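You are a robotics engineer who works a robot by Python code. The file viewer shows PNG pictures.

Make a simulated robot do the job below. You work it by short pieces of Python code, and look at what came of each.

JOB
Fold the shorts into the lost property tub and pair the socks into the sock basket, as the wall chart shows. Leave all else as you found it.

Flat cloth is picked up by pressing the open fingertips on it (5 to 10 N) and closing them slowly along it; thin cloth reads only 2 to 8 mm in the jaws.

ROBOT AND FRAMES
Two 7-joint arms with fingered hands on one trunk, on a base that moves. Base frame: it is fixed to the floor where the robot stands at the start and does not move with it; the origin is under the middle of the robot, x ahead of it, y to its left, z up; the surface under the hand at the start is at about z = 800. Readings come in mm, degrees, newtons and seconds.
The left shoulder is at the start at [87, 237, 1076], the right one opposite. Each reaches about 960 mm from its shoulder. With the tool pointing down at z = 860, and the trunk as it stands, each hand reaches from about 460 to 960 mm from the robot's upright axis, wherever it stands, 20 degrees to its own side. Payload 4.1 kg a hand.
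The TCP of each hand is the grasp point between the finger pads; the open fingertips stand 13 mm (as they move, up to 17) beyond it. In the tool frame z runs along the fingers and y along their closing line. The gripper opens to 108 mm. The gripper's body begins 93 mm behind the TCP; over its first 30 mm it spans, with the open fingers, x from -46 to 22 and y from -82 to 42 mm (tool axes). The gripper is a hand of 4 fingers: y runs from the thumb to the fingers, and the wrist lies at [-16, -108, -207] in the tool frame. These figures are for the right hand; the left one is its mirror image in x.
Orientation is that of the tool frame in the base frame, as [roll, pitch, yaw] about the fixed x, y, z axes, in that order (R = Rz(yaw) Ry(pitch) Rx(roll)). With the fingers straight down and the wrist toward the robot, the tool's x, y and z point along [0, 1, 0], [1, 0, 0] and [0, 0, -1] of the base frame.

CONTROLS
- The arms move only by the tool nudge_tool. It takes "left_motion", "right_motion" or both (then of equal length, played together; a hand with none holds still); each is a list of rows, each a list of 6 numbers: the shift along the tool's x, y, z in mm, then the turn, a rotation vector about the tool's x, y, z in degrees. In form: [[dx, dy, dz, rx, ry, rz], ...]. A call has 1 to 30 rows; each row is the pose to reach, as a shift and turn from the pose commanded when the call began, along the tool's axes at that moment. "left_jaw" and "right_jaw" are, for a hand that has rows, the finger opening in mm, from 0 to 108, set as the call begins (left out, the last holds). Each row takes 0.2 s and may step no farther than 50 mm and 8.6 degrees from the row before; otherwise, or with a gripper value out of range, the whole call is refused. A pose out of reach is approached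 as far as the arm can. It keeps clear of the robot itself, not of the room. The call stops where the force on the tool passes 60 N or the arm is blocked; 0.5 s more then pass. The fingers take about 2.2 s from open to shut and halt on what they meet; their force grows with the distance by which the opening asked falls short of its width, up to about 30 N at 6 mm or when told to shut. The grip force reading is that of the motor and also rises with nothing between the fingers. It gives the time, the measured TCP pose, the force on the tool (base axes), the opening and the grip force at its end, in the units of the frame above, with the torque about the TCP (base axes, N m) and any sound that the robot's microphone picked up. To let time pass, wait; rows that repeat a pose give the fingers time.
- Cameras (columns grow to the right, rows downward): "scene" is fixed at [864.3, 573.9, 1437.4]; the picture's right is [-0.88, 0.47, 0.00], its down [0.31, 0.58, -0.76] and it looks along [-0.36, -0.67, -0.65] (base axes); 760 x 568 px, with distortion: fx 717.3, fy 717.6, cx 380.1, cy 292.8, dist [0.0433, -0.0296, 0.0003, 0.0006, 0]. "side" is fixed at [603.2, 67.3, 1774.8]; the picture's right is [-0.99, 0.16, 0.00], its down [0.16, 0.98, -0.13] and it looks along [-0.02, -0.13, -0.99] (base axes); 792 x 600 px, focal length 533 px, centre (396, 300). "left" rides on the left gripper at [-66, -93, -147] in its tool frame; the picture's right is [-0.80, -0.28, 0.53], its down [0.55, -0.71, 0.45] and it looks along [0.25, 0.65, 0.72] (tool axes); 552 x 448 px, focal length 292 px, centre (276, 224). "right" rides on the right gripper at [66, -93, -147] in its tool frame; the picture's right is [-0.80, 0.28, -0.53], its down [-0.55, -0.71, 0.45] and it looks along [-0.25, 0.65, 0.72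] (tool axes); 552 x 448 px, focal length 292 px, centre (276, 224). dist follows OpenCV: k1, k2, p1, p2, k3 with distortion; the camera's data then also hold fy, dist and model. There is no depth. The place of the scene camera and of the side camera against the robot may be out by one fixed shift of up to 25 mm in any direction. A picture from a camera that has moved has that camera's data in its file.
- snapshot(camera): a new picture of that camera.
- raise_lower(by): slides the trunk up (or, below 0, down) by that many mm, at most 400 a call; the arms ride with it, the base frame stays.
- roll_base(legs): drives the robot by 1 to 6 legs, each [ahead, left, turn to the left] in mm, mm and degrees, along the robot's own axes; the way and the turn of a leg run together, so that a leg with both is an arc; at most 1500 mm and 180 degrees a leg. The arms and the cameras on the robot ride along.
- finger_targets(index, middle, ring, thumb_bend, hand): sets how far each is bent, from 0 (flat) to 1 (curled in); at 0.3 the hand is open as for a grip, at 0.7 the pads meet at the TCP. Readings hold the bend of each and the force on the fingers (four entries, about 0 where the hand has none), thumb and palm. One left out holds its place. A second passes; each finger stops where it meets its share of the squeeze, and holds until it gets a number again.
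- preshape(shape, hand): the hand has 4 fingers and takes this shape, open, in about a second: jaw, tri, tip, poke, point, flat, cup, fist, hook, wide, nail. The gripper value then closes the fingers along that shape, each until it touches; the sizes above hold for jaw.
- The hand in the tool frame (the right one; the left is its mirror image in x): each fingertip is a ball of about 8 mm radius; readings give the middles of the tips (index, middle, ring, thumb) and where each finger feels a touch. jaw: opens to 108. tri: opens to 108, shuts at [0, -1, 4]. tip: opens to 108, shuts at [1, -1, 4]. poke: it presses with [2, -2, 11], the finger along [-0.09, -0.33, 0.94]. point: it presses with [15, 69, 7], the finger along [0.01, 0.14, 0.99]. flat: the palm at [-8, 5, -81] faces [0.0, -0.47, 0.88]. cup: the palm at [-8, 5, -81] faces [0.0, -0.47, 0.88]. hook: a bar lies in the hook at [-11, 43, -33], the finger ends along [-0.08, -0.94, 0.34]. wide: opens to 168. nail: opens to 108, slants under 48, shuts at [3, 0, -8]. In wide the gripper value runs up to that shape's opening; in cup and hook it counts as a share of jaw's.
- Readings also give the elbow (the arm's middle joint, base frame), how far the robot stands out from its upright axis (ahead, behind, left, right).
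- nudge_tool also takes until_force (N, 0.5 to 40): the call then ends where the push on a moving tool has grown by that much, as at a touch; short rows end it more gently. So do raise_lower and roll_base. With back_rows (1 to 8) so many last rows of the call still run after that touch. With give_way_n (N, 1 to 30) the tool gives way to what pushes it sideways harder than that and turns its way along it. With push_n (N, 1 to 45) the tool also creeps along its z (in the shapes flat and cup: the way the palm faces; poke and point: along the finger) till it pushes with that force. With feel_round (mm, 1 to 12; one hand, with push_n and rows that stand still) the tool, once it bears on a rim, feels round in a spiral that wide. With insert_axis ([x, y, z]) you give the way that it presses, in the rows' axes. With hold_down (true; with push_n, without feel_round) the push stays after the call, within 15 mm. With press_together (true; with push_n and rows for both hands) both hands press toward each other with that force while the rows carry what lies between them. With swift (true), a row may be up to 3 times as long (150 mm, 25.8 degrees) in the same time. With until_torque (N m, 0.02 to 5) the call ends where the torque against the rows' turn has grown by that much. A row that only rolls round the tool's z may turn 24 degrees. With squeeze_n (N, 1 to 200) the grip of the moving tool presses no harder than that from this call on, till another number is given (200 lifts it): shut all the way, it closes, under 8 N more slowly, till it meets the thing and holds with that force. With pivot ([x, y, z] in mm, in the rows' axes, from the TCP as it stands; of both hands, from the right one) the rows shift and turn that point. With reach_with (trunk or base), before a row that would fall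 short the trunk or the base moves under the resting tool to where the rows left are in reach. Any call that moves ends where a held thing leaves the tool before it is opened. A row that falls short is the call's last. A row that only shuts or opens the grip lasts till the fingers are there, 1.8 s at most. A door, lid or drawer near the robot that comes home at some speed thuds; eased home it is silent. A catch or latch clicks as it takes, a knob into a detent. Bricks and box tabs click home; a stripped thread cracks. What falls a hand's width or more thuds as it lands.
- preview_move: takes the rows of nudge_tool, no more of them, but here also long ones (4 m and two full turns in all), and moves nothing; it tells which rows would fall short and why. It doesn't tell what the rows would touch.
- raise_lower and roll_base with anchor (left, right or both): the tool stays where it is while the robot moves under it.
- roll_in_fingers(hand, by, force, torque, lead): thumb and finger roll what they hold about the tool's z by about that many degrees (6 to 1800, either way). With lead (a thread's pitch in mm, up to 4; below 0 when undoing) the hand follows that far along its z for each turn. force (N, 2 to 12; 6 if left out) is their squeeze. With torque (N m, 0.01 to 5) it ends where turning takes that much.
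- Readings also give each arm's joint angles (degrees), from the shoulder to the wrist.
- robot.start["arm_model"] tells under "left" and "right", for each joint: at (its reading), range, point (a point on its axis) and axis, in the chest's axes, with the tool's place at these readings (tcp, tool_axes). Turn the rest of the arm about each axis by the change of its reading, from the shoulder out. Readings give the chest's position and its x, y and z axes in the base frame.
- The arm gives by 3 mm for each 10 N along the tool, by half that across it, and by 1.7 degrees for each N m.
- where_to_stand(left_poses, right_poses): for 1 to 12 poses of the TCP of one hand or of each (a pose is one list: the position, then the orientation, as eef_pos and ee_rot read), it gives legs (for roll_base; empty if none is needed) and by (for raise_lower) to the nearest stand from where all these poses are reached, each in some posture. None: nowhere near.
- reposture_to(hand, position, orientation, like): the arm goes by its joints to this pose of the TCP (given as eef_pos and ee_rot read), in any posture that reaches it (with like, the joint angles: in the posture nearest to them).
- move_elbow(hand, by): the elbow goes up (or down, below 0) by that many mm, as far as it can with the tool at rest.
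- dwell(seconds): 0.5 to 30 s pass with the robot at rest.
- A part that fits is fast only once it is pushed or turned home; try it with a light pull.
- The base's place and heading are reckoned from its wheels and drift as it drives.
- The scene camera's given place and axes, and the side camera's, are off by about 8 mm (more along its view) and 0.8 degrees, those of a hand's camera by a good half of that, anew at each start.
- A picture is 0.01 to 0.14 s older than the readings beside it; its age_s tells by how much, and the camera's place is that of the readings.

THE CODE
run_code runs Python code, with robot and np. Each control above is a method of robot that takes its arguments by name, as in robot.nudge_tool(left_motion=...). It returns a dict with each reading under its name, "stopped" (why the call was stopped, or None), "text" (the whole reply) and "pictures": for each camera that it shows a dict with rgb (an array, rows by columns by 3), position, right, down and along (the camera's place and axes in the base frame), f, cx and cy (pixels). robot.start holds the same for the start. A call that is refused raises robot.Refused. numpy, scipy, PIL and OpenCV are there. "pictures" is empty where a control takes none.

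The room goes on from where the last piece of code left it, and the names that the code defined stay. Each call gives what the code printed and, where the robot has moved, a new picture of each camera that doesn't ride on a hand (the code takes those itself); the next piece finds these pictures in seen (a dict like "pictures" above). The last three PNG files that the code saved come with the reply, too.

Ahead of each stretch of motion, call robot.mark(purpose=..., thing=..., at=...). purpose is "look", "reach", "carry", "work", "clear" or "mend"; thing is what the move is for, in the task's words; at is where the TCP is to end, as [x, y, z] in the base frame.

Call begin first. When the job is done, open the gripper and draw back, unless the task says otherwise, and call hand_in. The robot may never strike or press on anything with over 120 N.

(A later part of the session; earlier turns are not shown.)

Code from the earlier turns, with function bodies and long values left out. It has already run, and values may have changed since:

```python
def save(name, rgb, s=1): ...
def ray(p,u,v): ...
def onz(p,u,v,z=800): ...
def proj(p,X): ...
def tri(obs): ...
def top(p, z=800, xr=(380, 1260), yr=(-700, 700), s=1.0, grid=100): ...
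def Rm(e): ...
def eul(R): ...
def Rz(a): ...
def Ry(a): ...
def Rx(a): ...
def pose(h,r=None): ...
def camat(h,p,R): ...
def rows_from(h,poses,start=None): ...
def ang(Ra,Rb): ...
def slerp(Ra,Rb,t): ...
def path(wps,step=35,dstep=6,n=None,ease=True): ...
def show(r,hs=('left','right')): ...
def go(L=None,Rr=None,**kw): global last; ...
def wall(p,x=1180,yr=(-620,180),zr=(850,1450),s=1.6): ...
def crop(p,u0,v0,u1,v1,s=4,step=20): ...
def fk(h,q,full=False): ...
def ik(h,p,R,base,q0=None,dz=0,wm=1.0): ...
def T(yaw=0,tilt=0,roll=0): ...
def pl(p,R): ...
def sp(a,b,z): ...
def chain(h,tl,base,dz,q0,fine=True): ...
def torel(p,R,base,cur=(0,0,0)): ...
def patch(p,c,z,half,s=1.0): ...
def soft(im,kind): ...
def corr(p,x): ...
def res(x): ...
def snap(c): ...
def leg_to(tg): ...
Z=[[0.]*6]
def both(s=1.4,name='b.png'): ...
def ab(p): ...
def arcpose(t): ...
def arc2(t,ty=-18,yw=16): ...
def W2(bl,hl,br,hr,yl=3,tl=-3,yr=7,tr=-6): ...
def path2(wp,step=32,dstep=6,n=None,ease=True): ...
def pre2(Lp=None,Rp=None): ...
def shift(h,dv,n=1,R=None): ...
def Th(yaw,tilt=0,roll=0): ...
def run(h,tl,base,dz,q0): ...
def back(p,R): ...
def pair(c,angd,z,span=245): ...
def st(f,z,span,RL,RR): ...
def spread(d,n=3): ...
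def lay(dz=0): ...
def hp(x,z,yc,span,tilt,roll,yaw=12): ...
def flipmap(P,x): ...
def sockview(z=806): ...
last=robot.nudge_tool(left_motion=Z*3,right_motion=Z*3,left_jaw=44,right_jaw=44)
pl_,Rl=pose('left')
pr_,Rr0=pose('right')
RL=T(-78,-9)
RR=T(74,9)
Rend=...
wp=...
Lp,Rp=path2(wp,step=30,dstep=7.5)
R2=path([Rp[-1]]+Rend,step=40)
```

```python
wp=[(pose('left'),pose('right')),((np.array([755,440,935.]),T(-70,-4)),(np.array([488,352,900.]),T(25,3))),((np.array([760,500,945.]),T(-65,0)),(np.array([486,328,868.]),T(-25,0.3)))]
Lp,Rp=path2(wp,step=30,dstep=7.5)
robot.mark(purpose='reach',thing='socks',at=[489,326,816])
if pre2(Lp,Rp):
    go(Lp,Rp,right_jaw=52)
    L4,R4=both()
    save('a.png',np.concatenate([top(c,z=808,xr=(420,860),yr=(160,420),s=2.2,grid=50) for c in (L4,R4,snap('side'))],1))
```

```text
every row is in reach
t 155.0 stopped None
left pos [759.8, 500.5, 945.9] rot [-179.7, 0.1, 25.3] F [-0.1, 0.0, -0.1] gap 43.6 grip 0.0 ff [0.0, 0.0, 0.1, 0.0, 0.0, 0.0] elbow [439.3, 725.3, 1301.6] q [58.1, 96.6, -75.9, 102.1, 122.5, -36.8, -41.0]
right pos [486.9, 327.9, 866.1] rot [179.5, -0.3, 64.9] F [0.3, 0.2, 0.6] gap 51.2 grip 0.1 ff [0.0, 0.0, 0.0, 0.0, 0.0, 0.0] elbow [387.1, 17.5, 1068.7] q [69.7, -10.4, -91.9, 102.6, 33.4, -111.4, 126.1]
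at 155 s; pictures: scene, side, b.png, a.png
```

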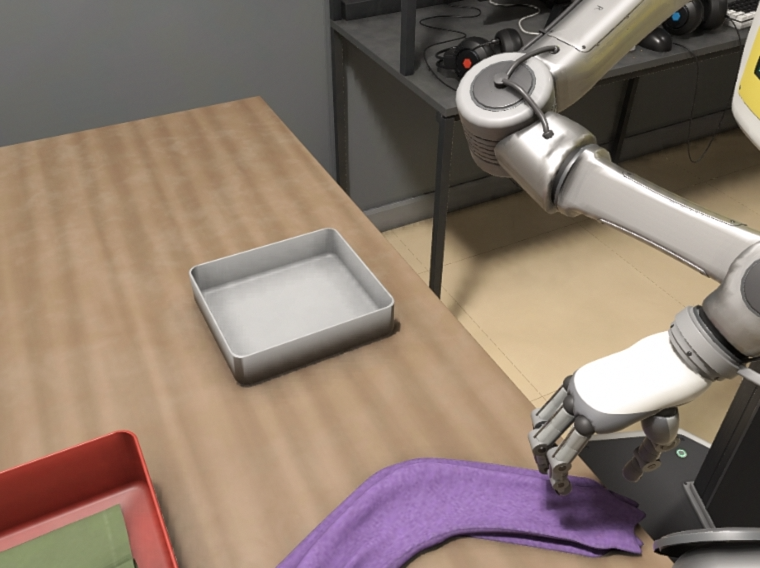

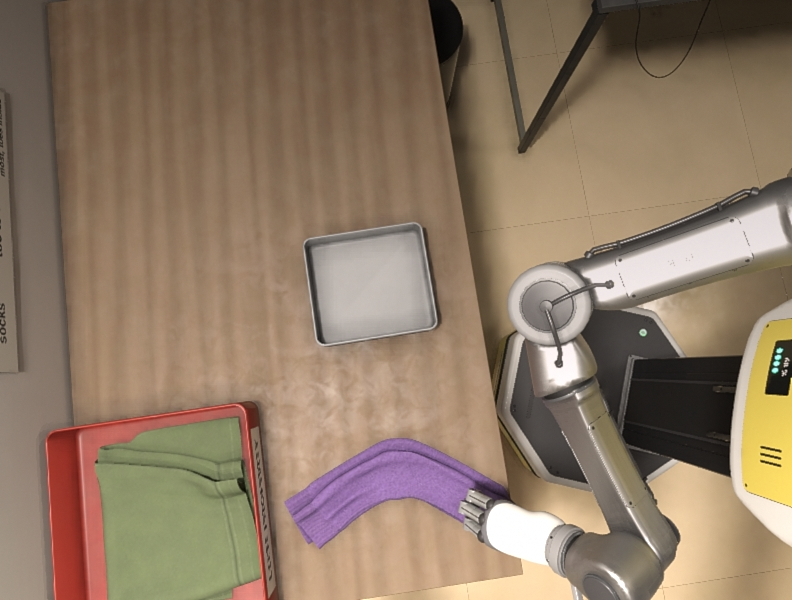

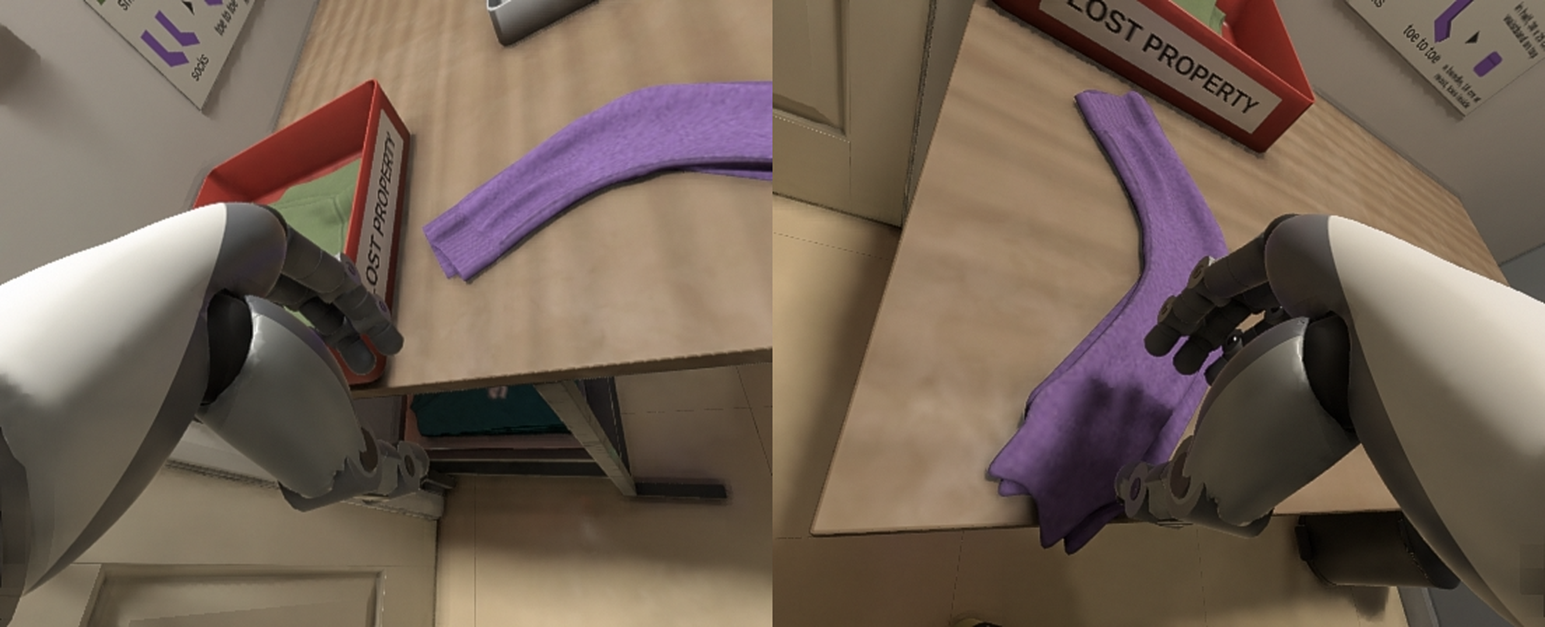

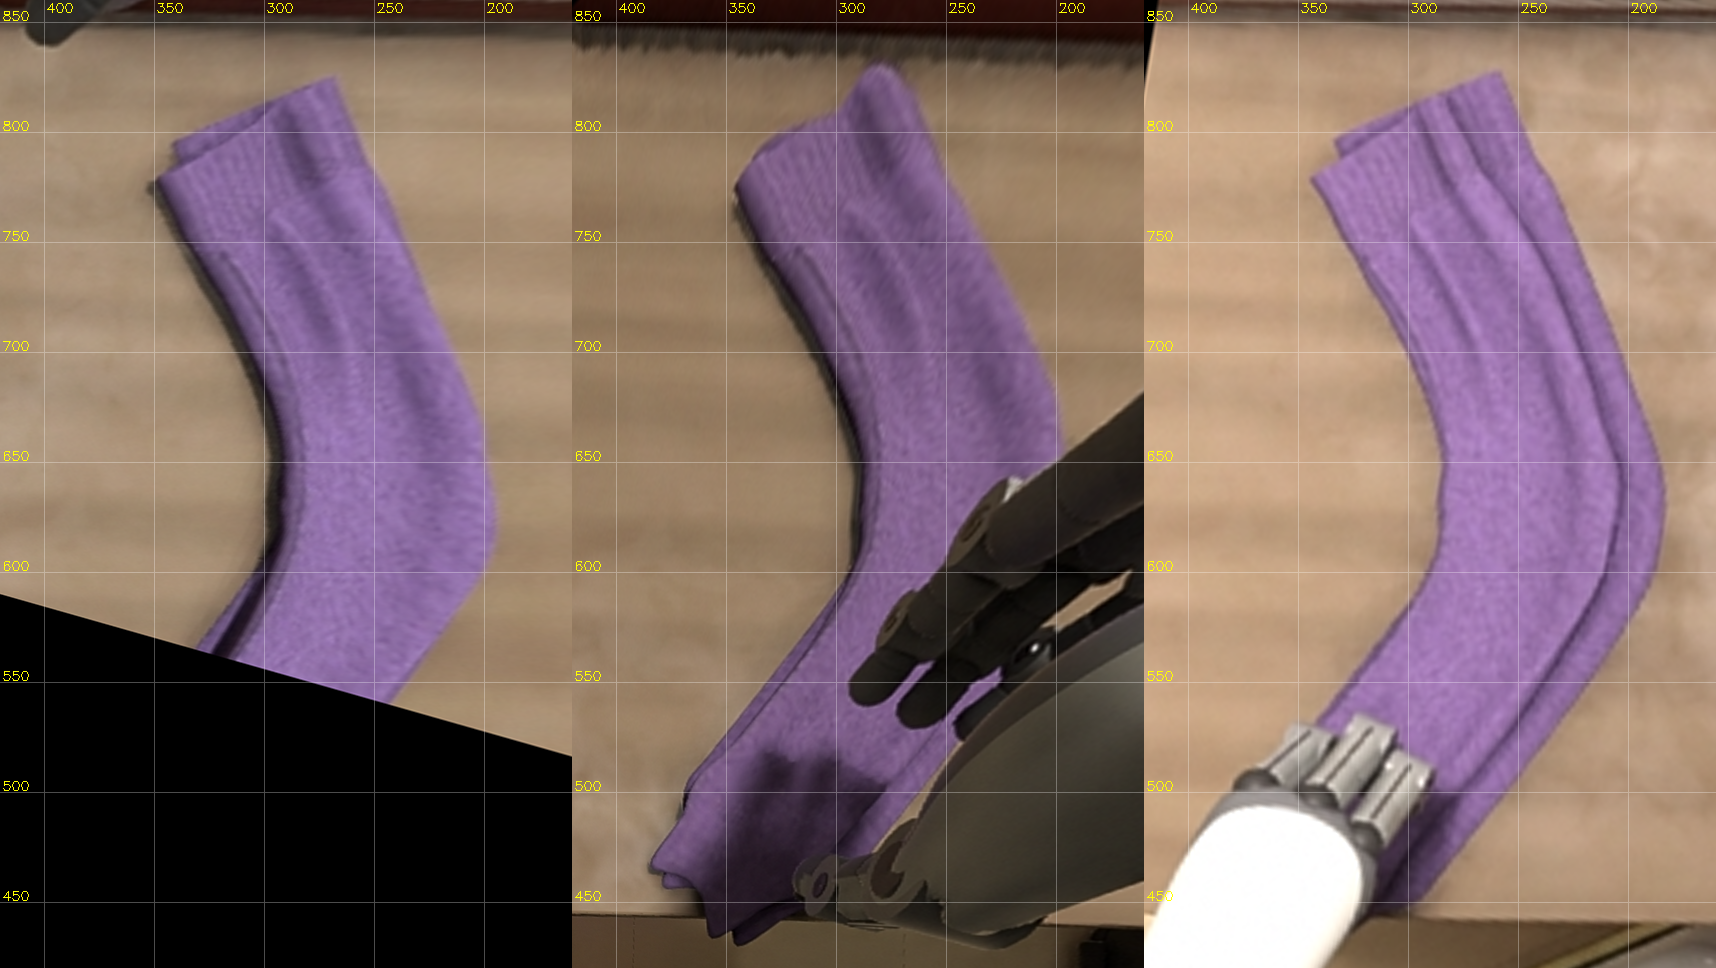

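```python
Rp=path([pose('right'),(np.array([495,328,838.]),T(-28,0.3)),(np.array([495,328,821.]),T(-28,0.3))],n=4)
go(Rr=Rp)
robot.mark(purpose='work',thing='socks',at=[495,328,815])
last=robot.nudge_tool(right_motion=Z*5,push_n=8); show(last,['right']); print(last['right_torque'],last['right_fingertips'])
def lever(h):
    p,R=pose(h); tq=np.array(last[h+'_torque'])*1000; F=last[h+'_contact_force'][2]
    return float(np.array([-tq[1],tq[0],0])@R[:,1]/max(F,1))
print('lever toward fingers',lever('right'))
def pinch(h,n=12,f=6.5):
    global last
    last=robot.nudge_tool(**{h+'_motion':Z*n,h+'_jaw':0},push_n=f); show(last,[h]); print(last[h+'_fingertips'])
    if last[h+'_finger_force']<20 and last['stopped'] is None:
        last=robot.nudge_tool(**{h+'_motion':Z*3,h+'_jaw':0},push_n=3.5); show(last,[h]); print(last[h+'_fingertips'])
if abs(lever('right'))<20:
    pinch('right')
L4,R4=both(); S=sockview()
```

```text
t 156.4 stopped None
right pos [494.9, 328.9, 822.4] rot [179.6, 0.2, 62.3] F [-0.1, 0.4, -0.3] gap 51.2 grip 0.0 ff [0.0, 0.1, 0.0, 0.1, 0.0, 0.0] elbow [399.1, 28.6, 1102.5] q [76.7, -11.8, -100.2, 97.5, 41.1, -101.8, 136.1]
t 157.6 stopped None
right pos [494.8, 328.4, 815.8] rot [179.4, 0.1, 62.2] F [-0.5, -0.7, 8.1] gap 51.6 grip 0.1 ff [0.0, 0.0, 0.0, 0.0, 0.0, 0.0] elbow [395.8, 33.2, 1100.0] q [76.0, -12.1, -101.0, 96.7, 40.4, -101.3, 136.2]
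[-0.08, -0.04, 0.04] [[9.2, 33.8, 3.6], [-10.0, 34.1, 4.1], [-28.2, 34.7, 0.0], [-2.9, -34.2, 2.8]]
lever toward fingers 8.973979253195031
t 160.5 stopped None
right pos [494.3, 329.1, 816.0] rot [179.6, 0.1, 62.3] F [0.1, -0.5, 6.5] gap 0.1 grip 29.8 ff [0.0, 0.1, 0.0, 0.0, 0.0, 0.0] elbow [395.8, 33.2, 1100.0] q [76.0, -12.0, -100.7, 96.7, 40.5, -101.3, 136.0]
[[8.7, 2.5, 5.5], [-11.5, 6.3, 3.8], [-27.4, 0.5, 0.4], [-0.5, -13.2, 3.7]]
at 161 s; pictures: scene, side, b.png, a.png
```

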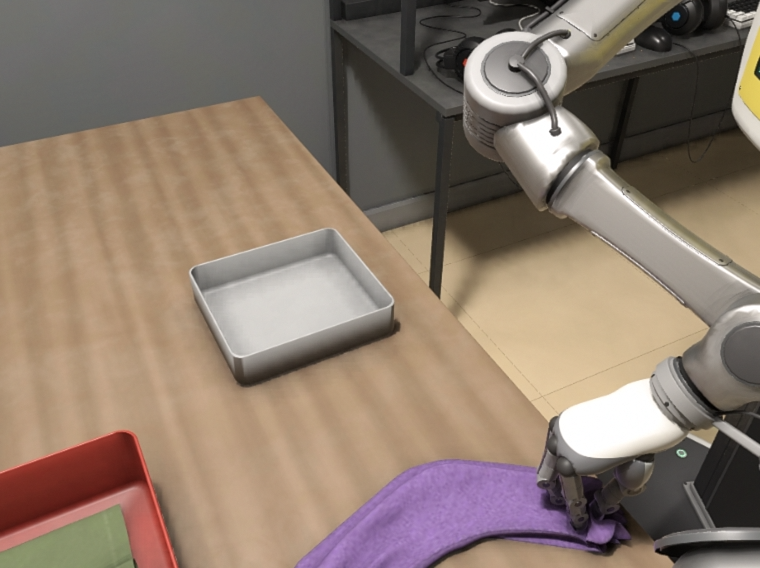

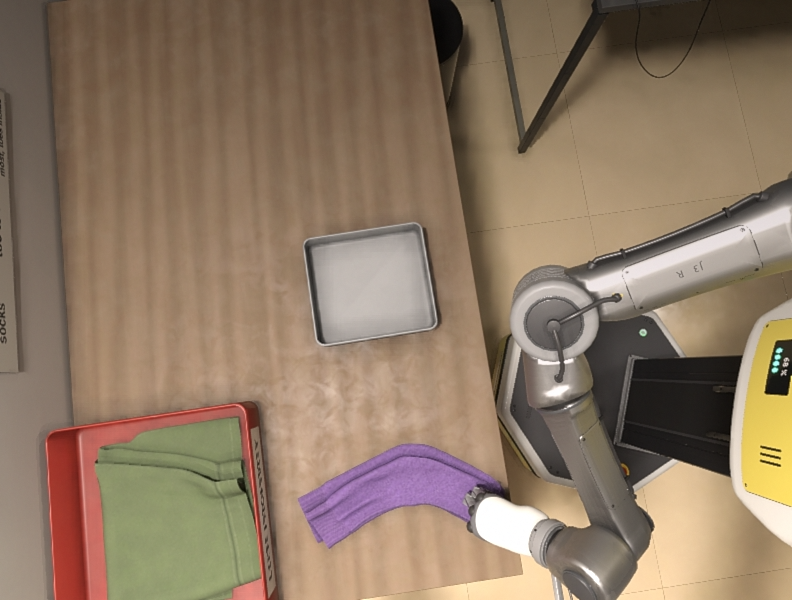

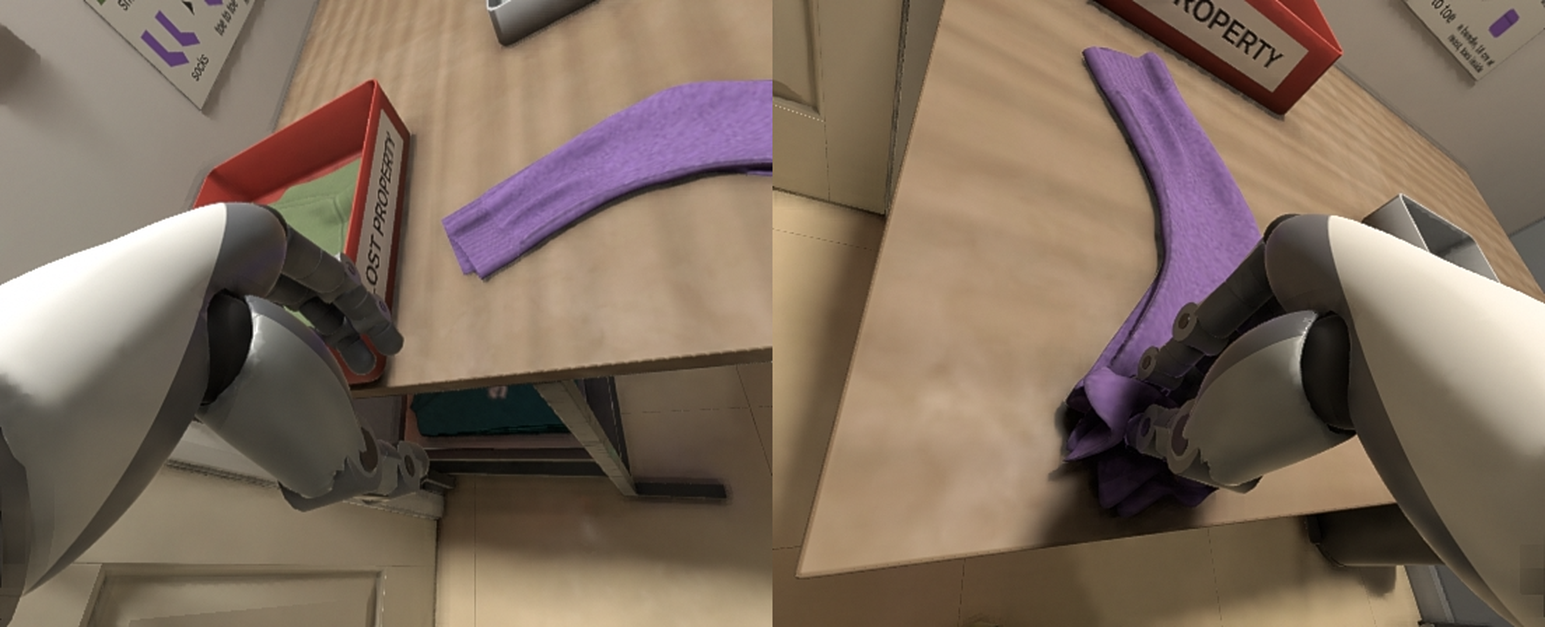

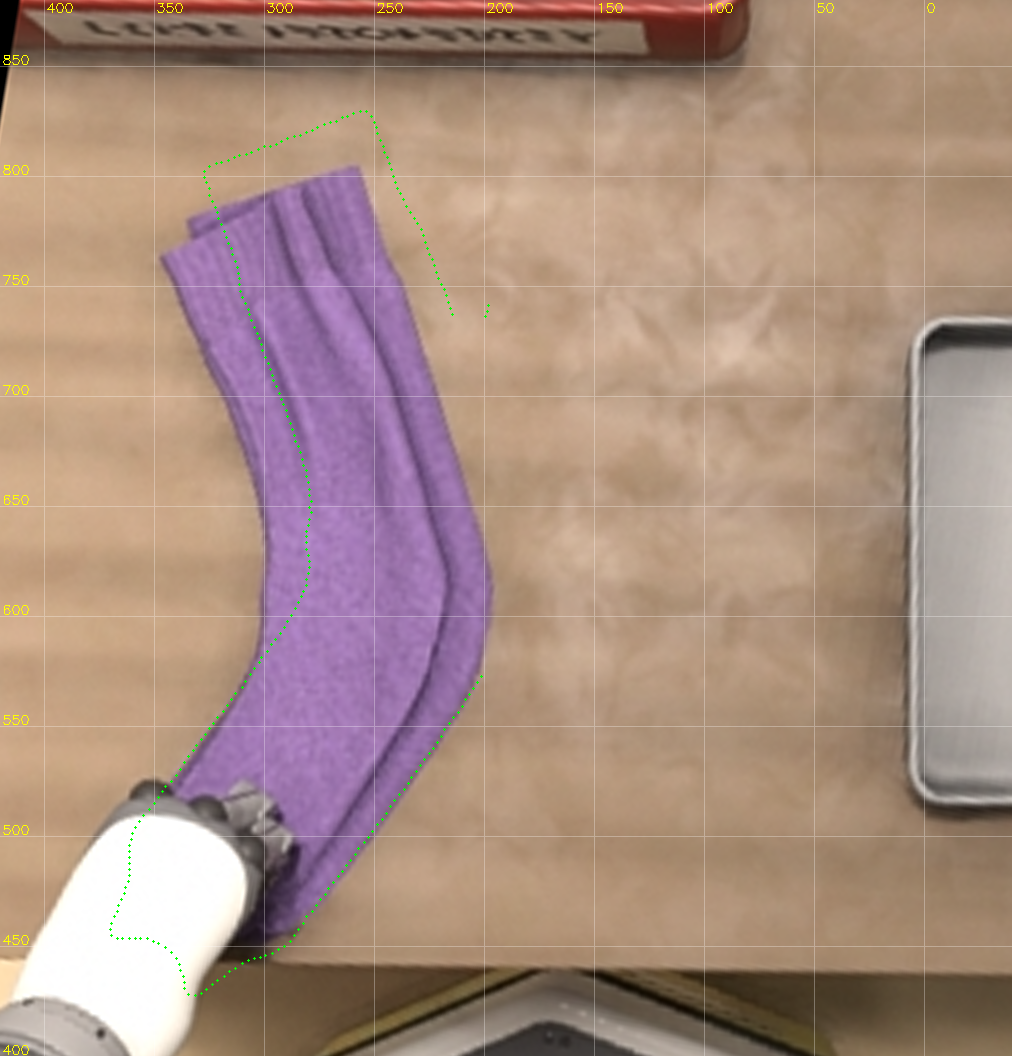

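```python
wp=[pose('right'),(np.array([518,324,862.]),T(-22)),(np.array([568,314,910.]),T(-12)),(np.array([614,304,923.]),T(-3)),(np.array([662,294,895.]),T(6)),(np.array([714,284,848.]),T(14))]
Rp=path(wp,step=18); print(len(Rp))
robot.mark(purpose='work',thing='socks',at=[720,283,840])
if pre2(Rp=Rp):
    go(Rr=Rp[:5]); Ra=snap('right'); Na=snap('scene'); save('c.png',np.concatenate([Ra['rgb'],Na['rgb'][120:,208:]],1),1.4)
```

```text
20
every row is in reach
t 163.1 stopped None
right pos [526.0, 320.2, 868.8] rot [-179.8, 0.0, 69.5] F [1.1, 0.2, 0.5] gap 0.1 grip 30.3 ff [0.1, 0.0, 0.0, 0.0, 0.0, 0.1] elbow [416.3, 8.8, 1158.5] q [84.7, -6.8, -97.1, 101.2, 44.6, -95.5, 129.6]
at 163 s; pictures: scene, side, c.png
```

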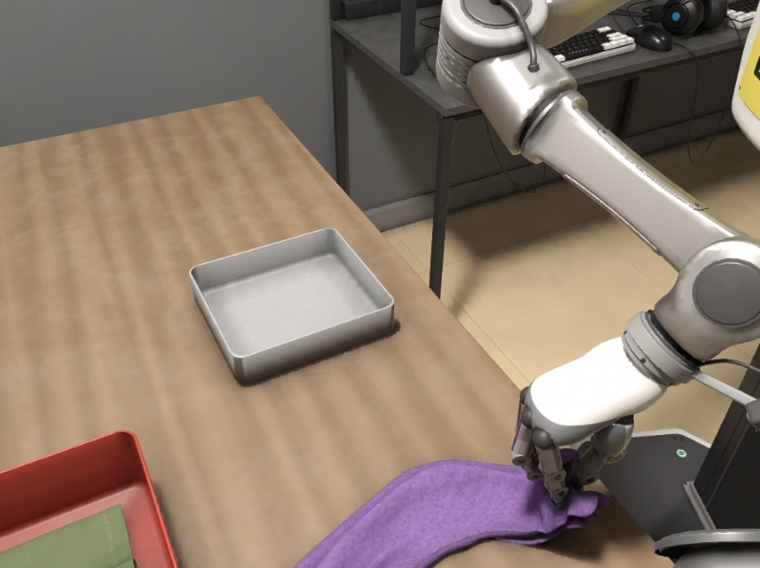

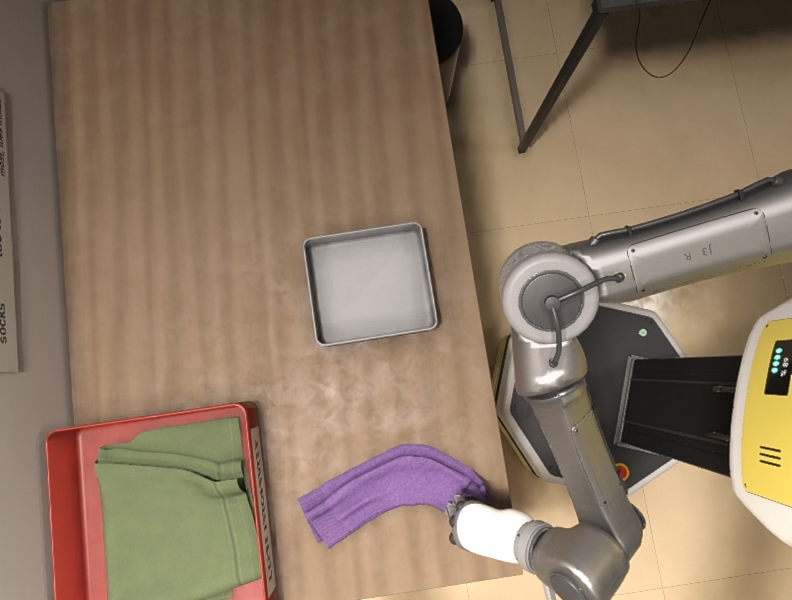

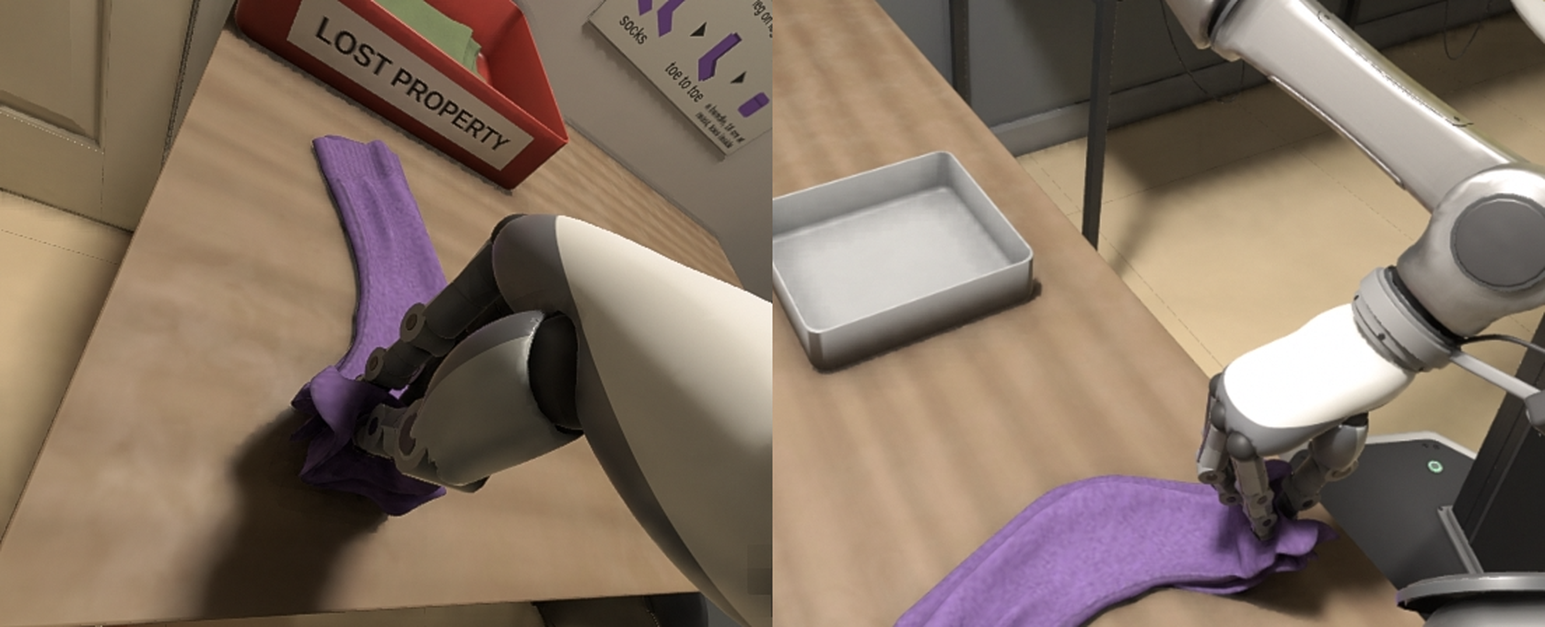

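```python
go(Rr=Rp[5:])
L4,R4=both(); S=sockview()
```

```text
t 166.7 stopped None
right pos [713.9, 284.1, 850.1] rot [180.0, 0.0, 103.8] F [0.3, -0.8, -0.1] gap 0.1 grip 29.8 ff [0.1, 0.1, 0.1, 0.0, 0.1, 0.0] elbow [419.2, -23.8, 1166.1] q [84.7, -1.6, -98.8, 71.7, 45.9, -49.2, 78.8]
at 167 s; pictures: scene, side, b.png, a.png
```

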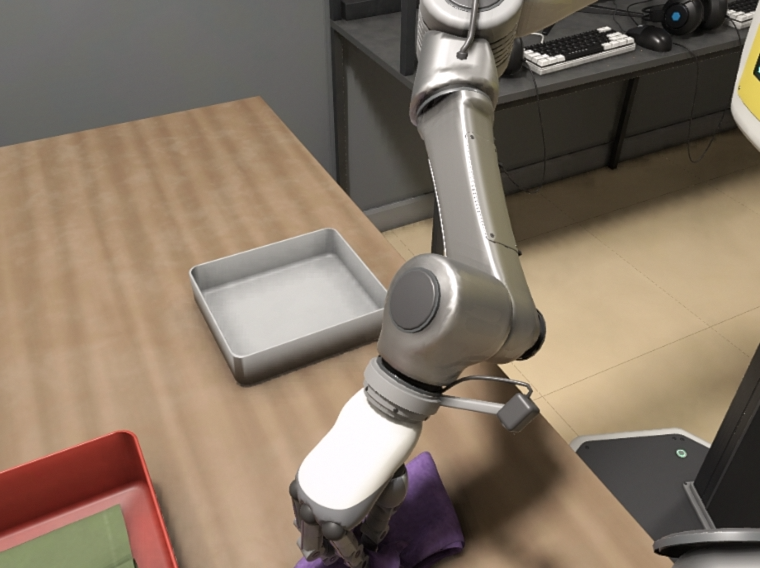

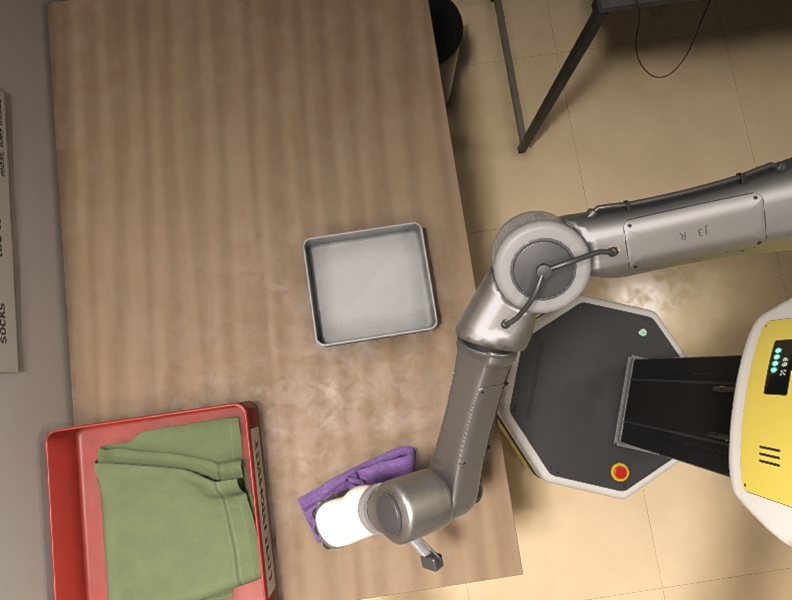

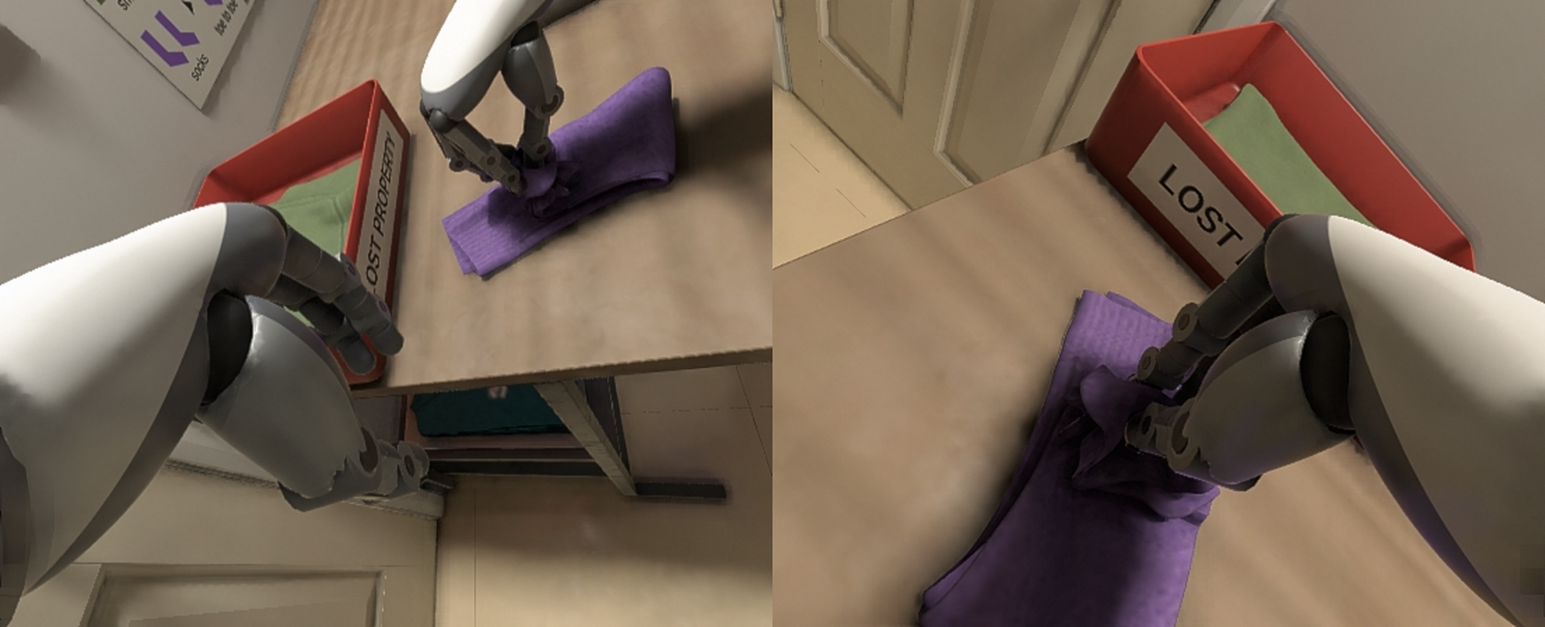

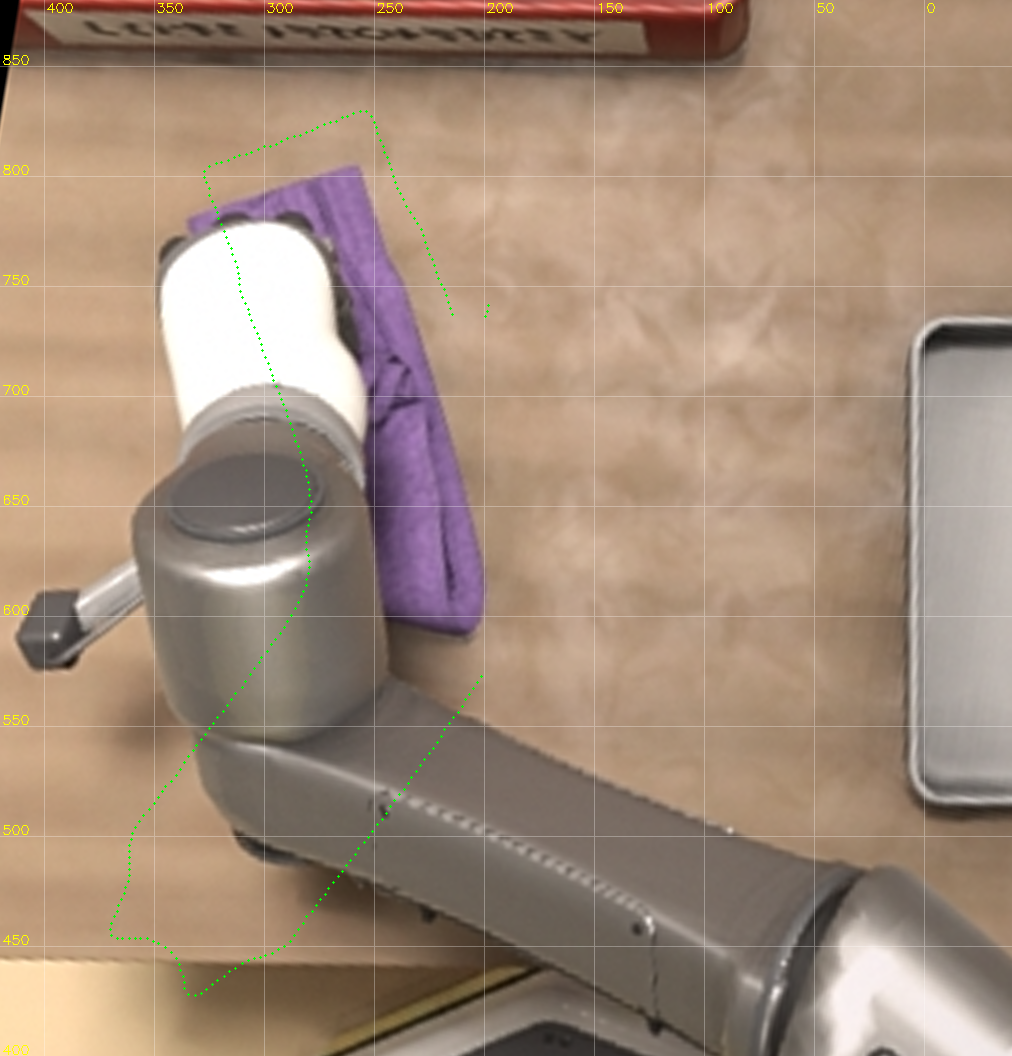

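```python
go(Rr=path([pose('right'),(np.array([728,287,838.]),T(15))],n=2))
robot.mark(purpose='clear',thing='socks',at=[640,130,930])
last=robot.nudge_tool(right_motion=Z*3,right_jaw=44); show(last,['right'])
La,Ra=both(name='c.png')
go(Rr=path([pose('right'),(np.array([730,287,880.]),T(15)),(np.array([700,240,920.]),T(18)),(np.array([600,80,950.]),T(25))],step=35))
L4,R4=both(); S=sockview(812)
```

```text
t 167.8 stopped None
right pos [729.0, 288.0, 838.3] rot [-179.9, -0.1, 105.0] F [-0.4, -0.1, 0.1] gap 0.1 grip 29.5 ff [0.0, 0.0, 0.1, 0.0, 0.0, 0.0] elbow [416.3, -8.3, 1155.2] q [84.0, -4.2, -99.3, 65.6, 48.4, -45.8, 74.4]
t 169.4 stopped None
right pos [729.5, 288.4, 838.0] rot [-179.9, -0.1, 105.1] F [-0.5, 0.1, 0.6] gap 44.3 grip 0.1 ff [0.1, 0.0, 0.1, 0.0, 0.0, 0.0] elbow [416.3, -8.3, 1155.2] q [84.0, -4.3, -99.3, 65.4, 48.4, -45.8, 74.3]
t 171.9 stopped None
right pos [596.1, 77.2, 949.6] rot [179.6, 0.0, 115.0] F [-1.1, -0.8, -0.1] gap 44.3 grip 0.0 ff [0.0, 0.0, 0.1, 0.0, 0.0, 0.0] elbow [342.0, -264.8, 1258.7] q [87.6, 39.8, -98.5, 118.4, 41.6, -47.0, 72.9]
at 172 s; pictures: scene, side, c.png, b.png, a.png
```

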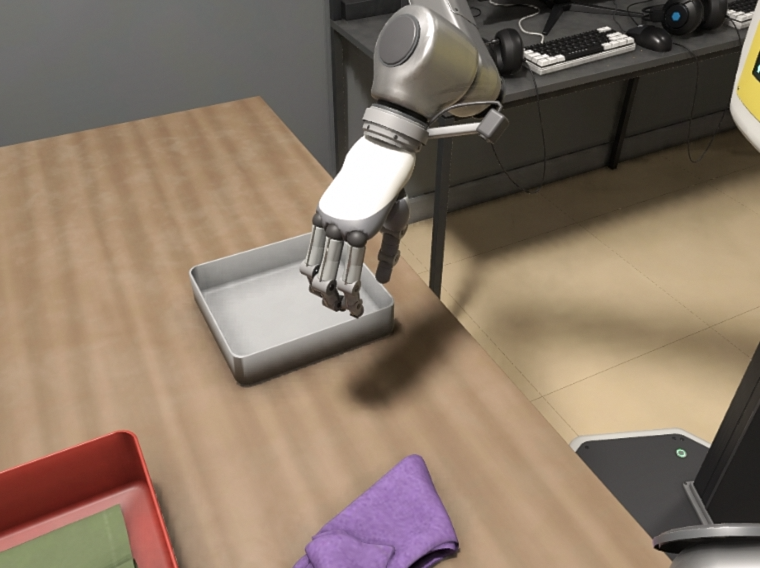

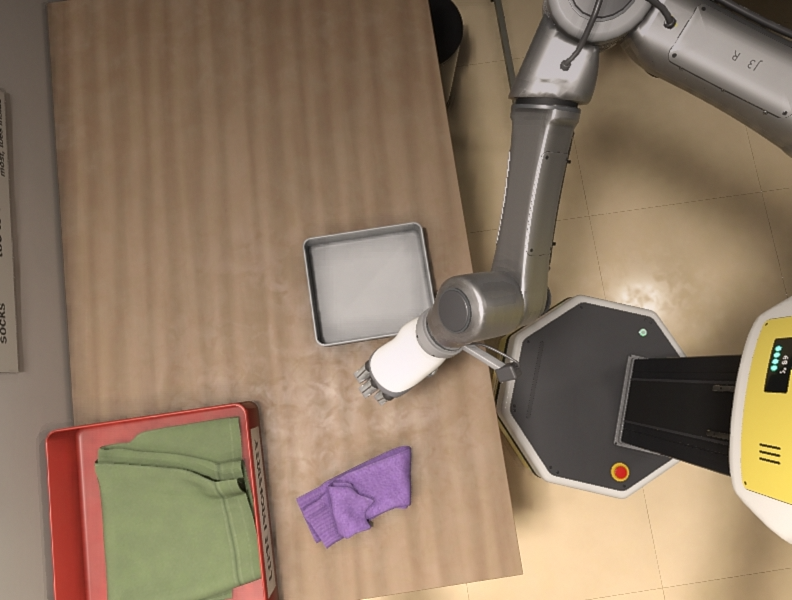

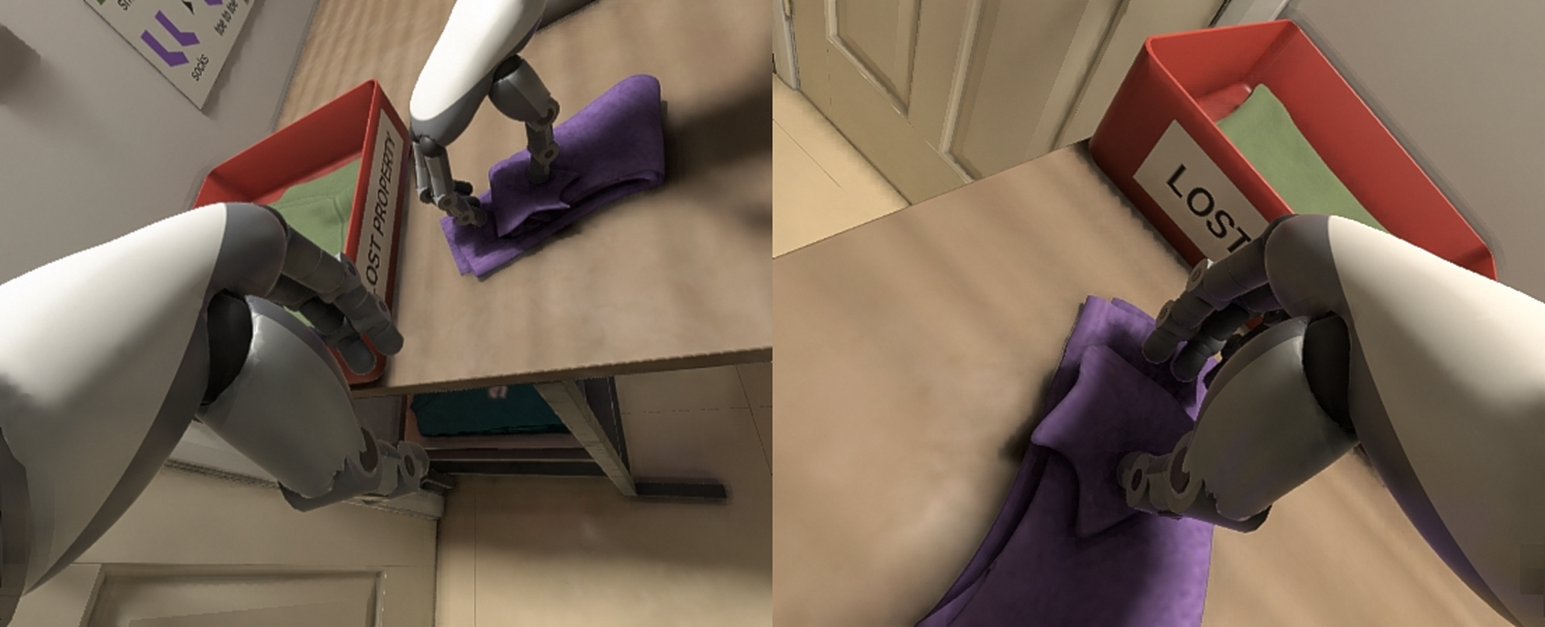

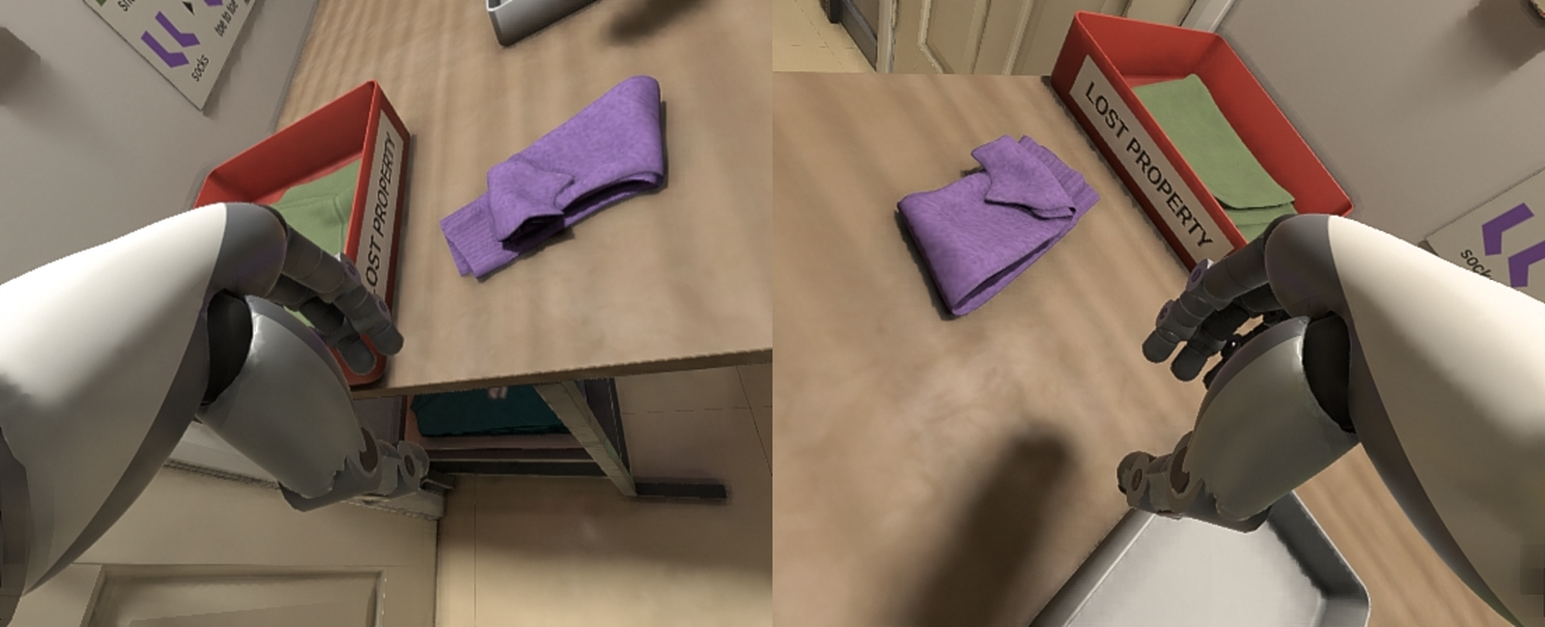

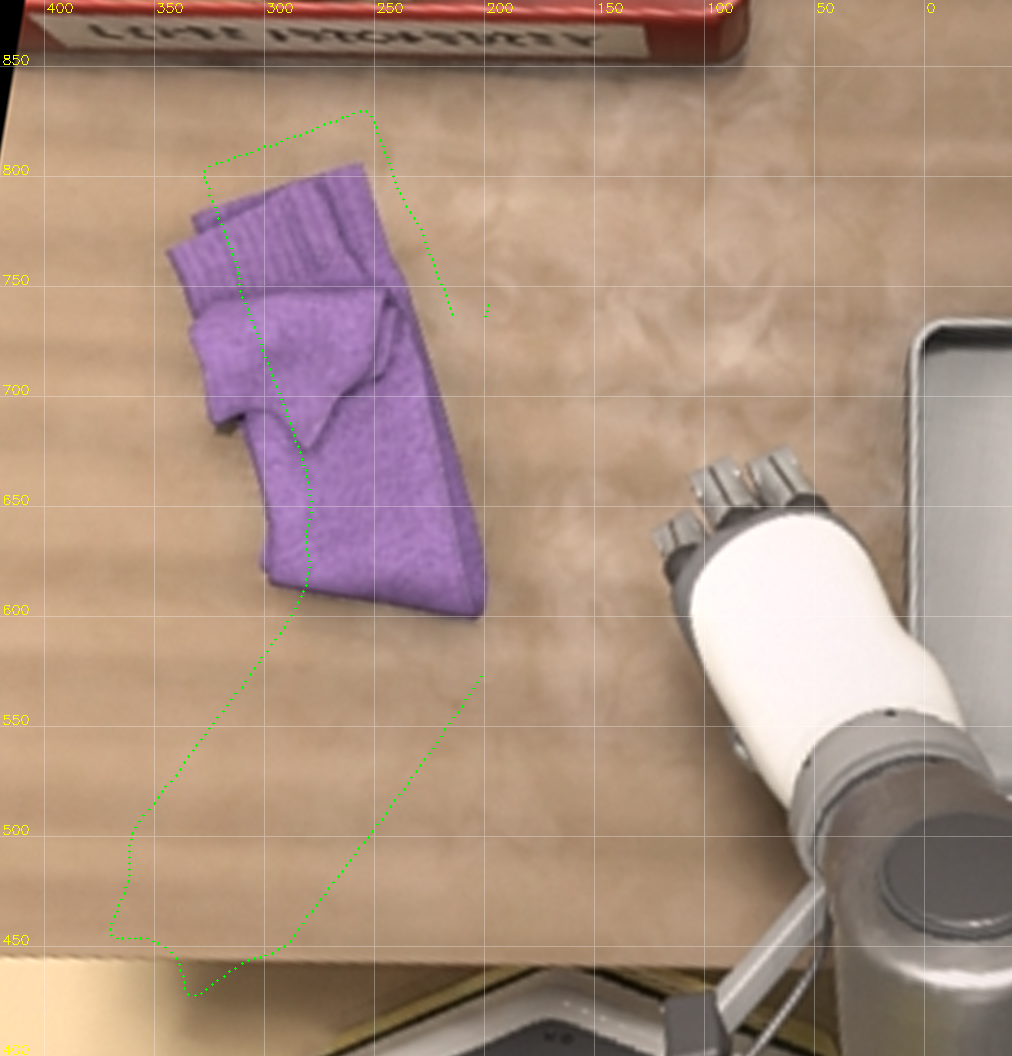

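```python
print(pose('left'),pose('right'))
sockview(810)
p=snap('scene'); save(p['rgb'],'b.png') if False else None
from PIL import Image
Image.fromarray(p['rgb']).resize((1520,1136)).save('b.png')
```

```text
(array([759.9, 500.9, 947.2]), array([[ 0.90482705,  0.42576892, -0.00297248],
       [ 0.42577929, -0.904805  ,  0.00631683],
       [ 0.        , -0.00698126, -0.99997563]])) (array([596.1,  77.2, 949.6]), array([[-0.42261826,  0.9062857 ,  0.00632717],
       [ 0.90630779,  0.42260796,  0.00295041],
       [ 0.        ,  0.00698126, -0.99997563]]))
at 172 s; pictures: a.png, b.png
```

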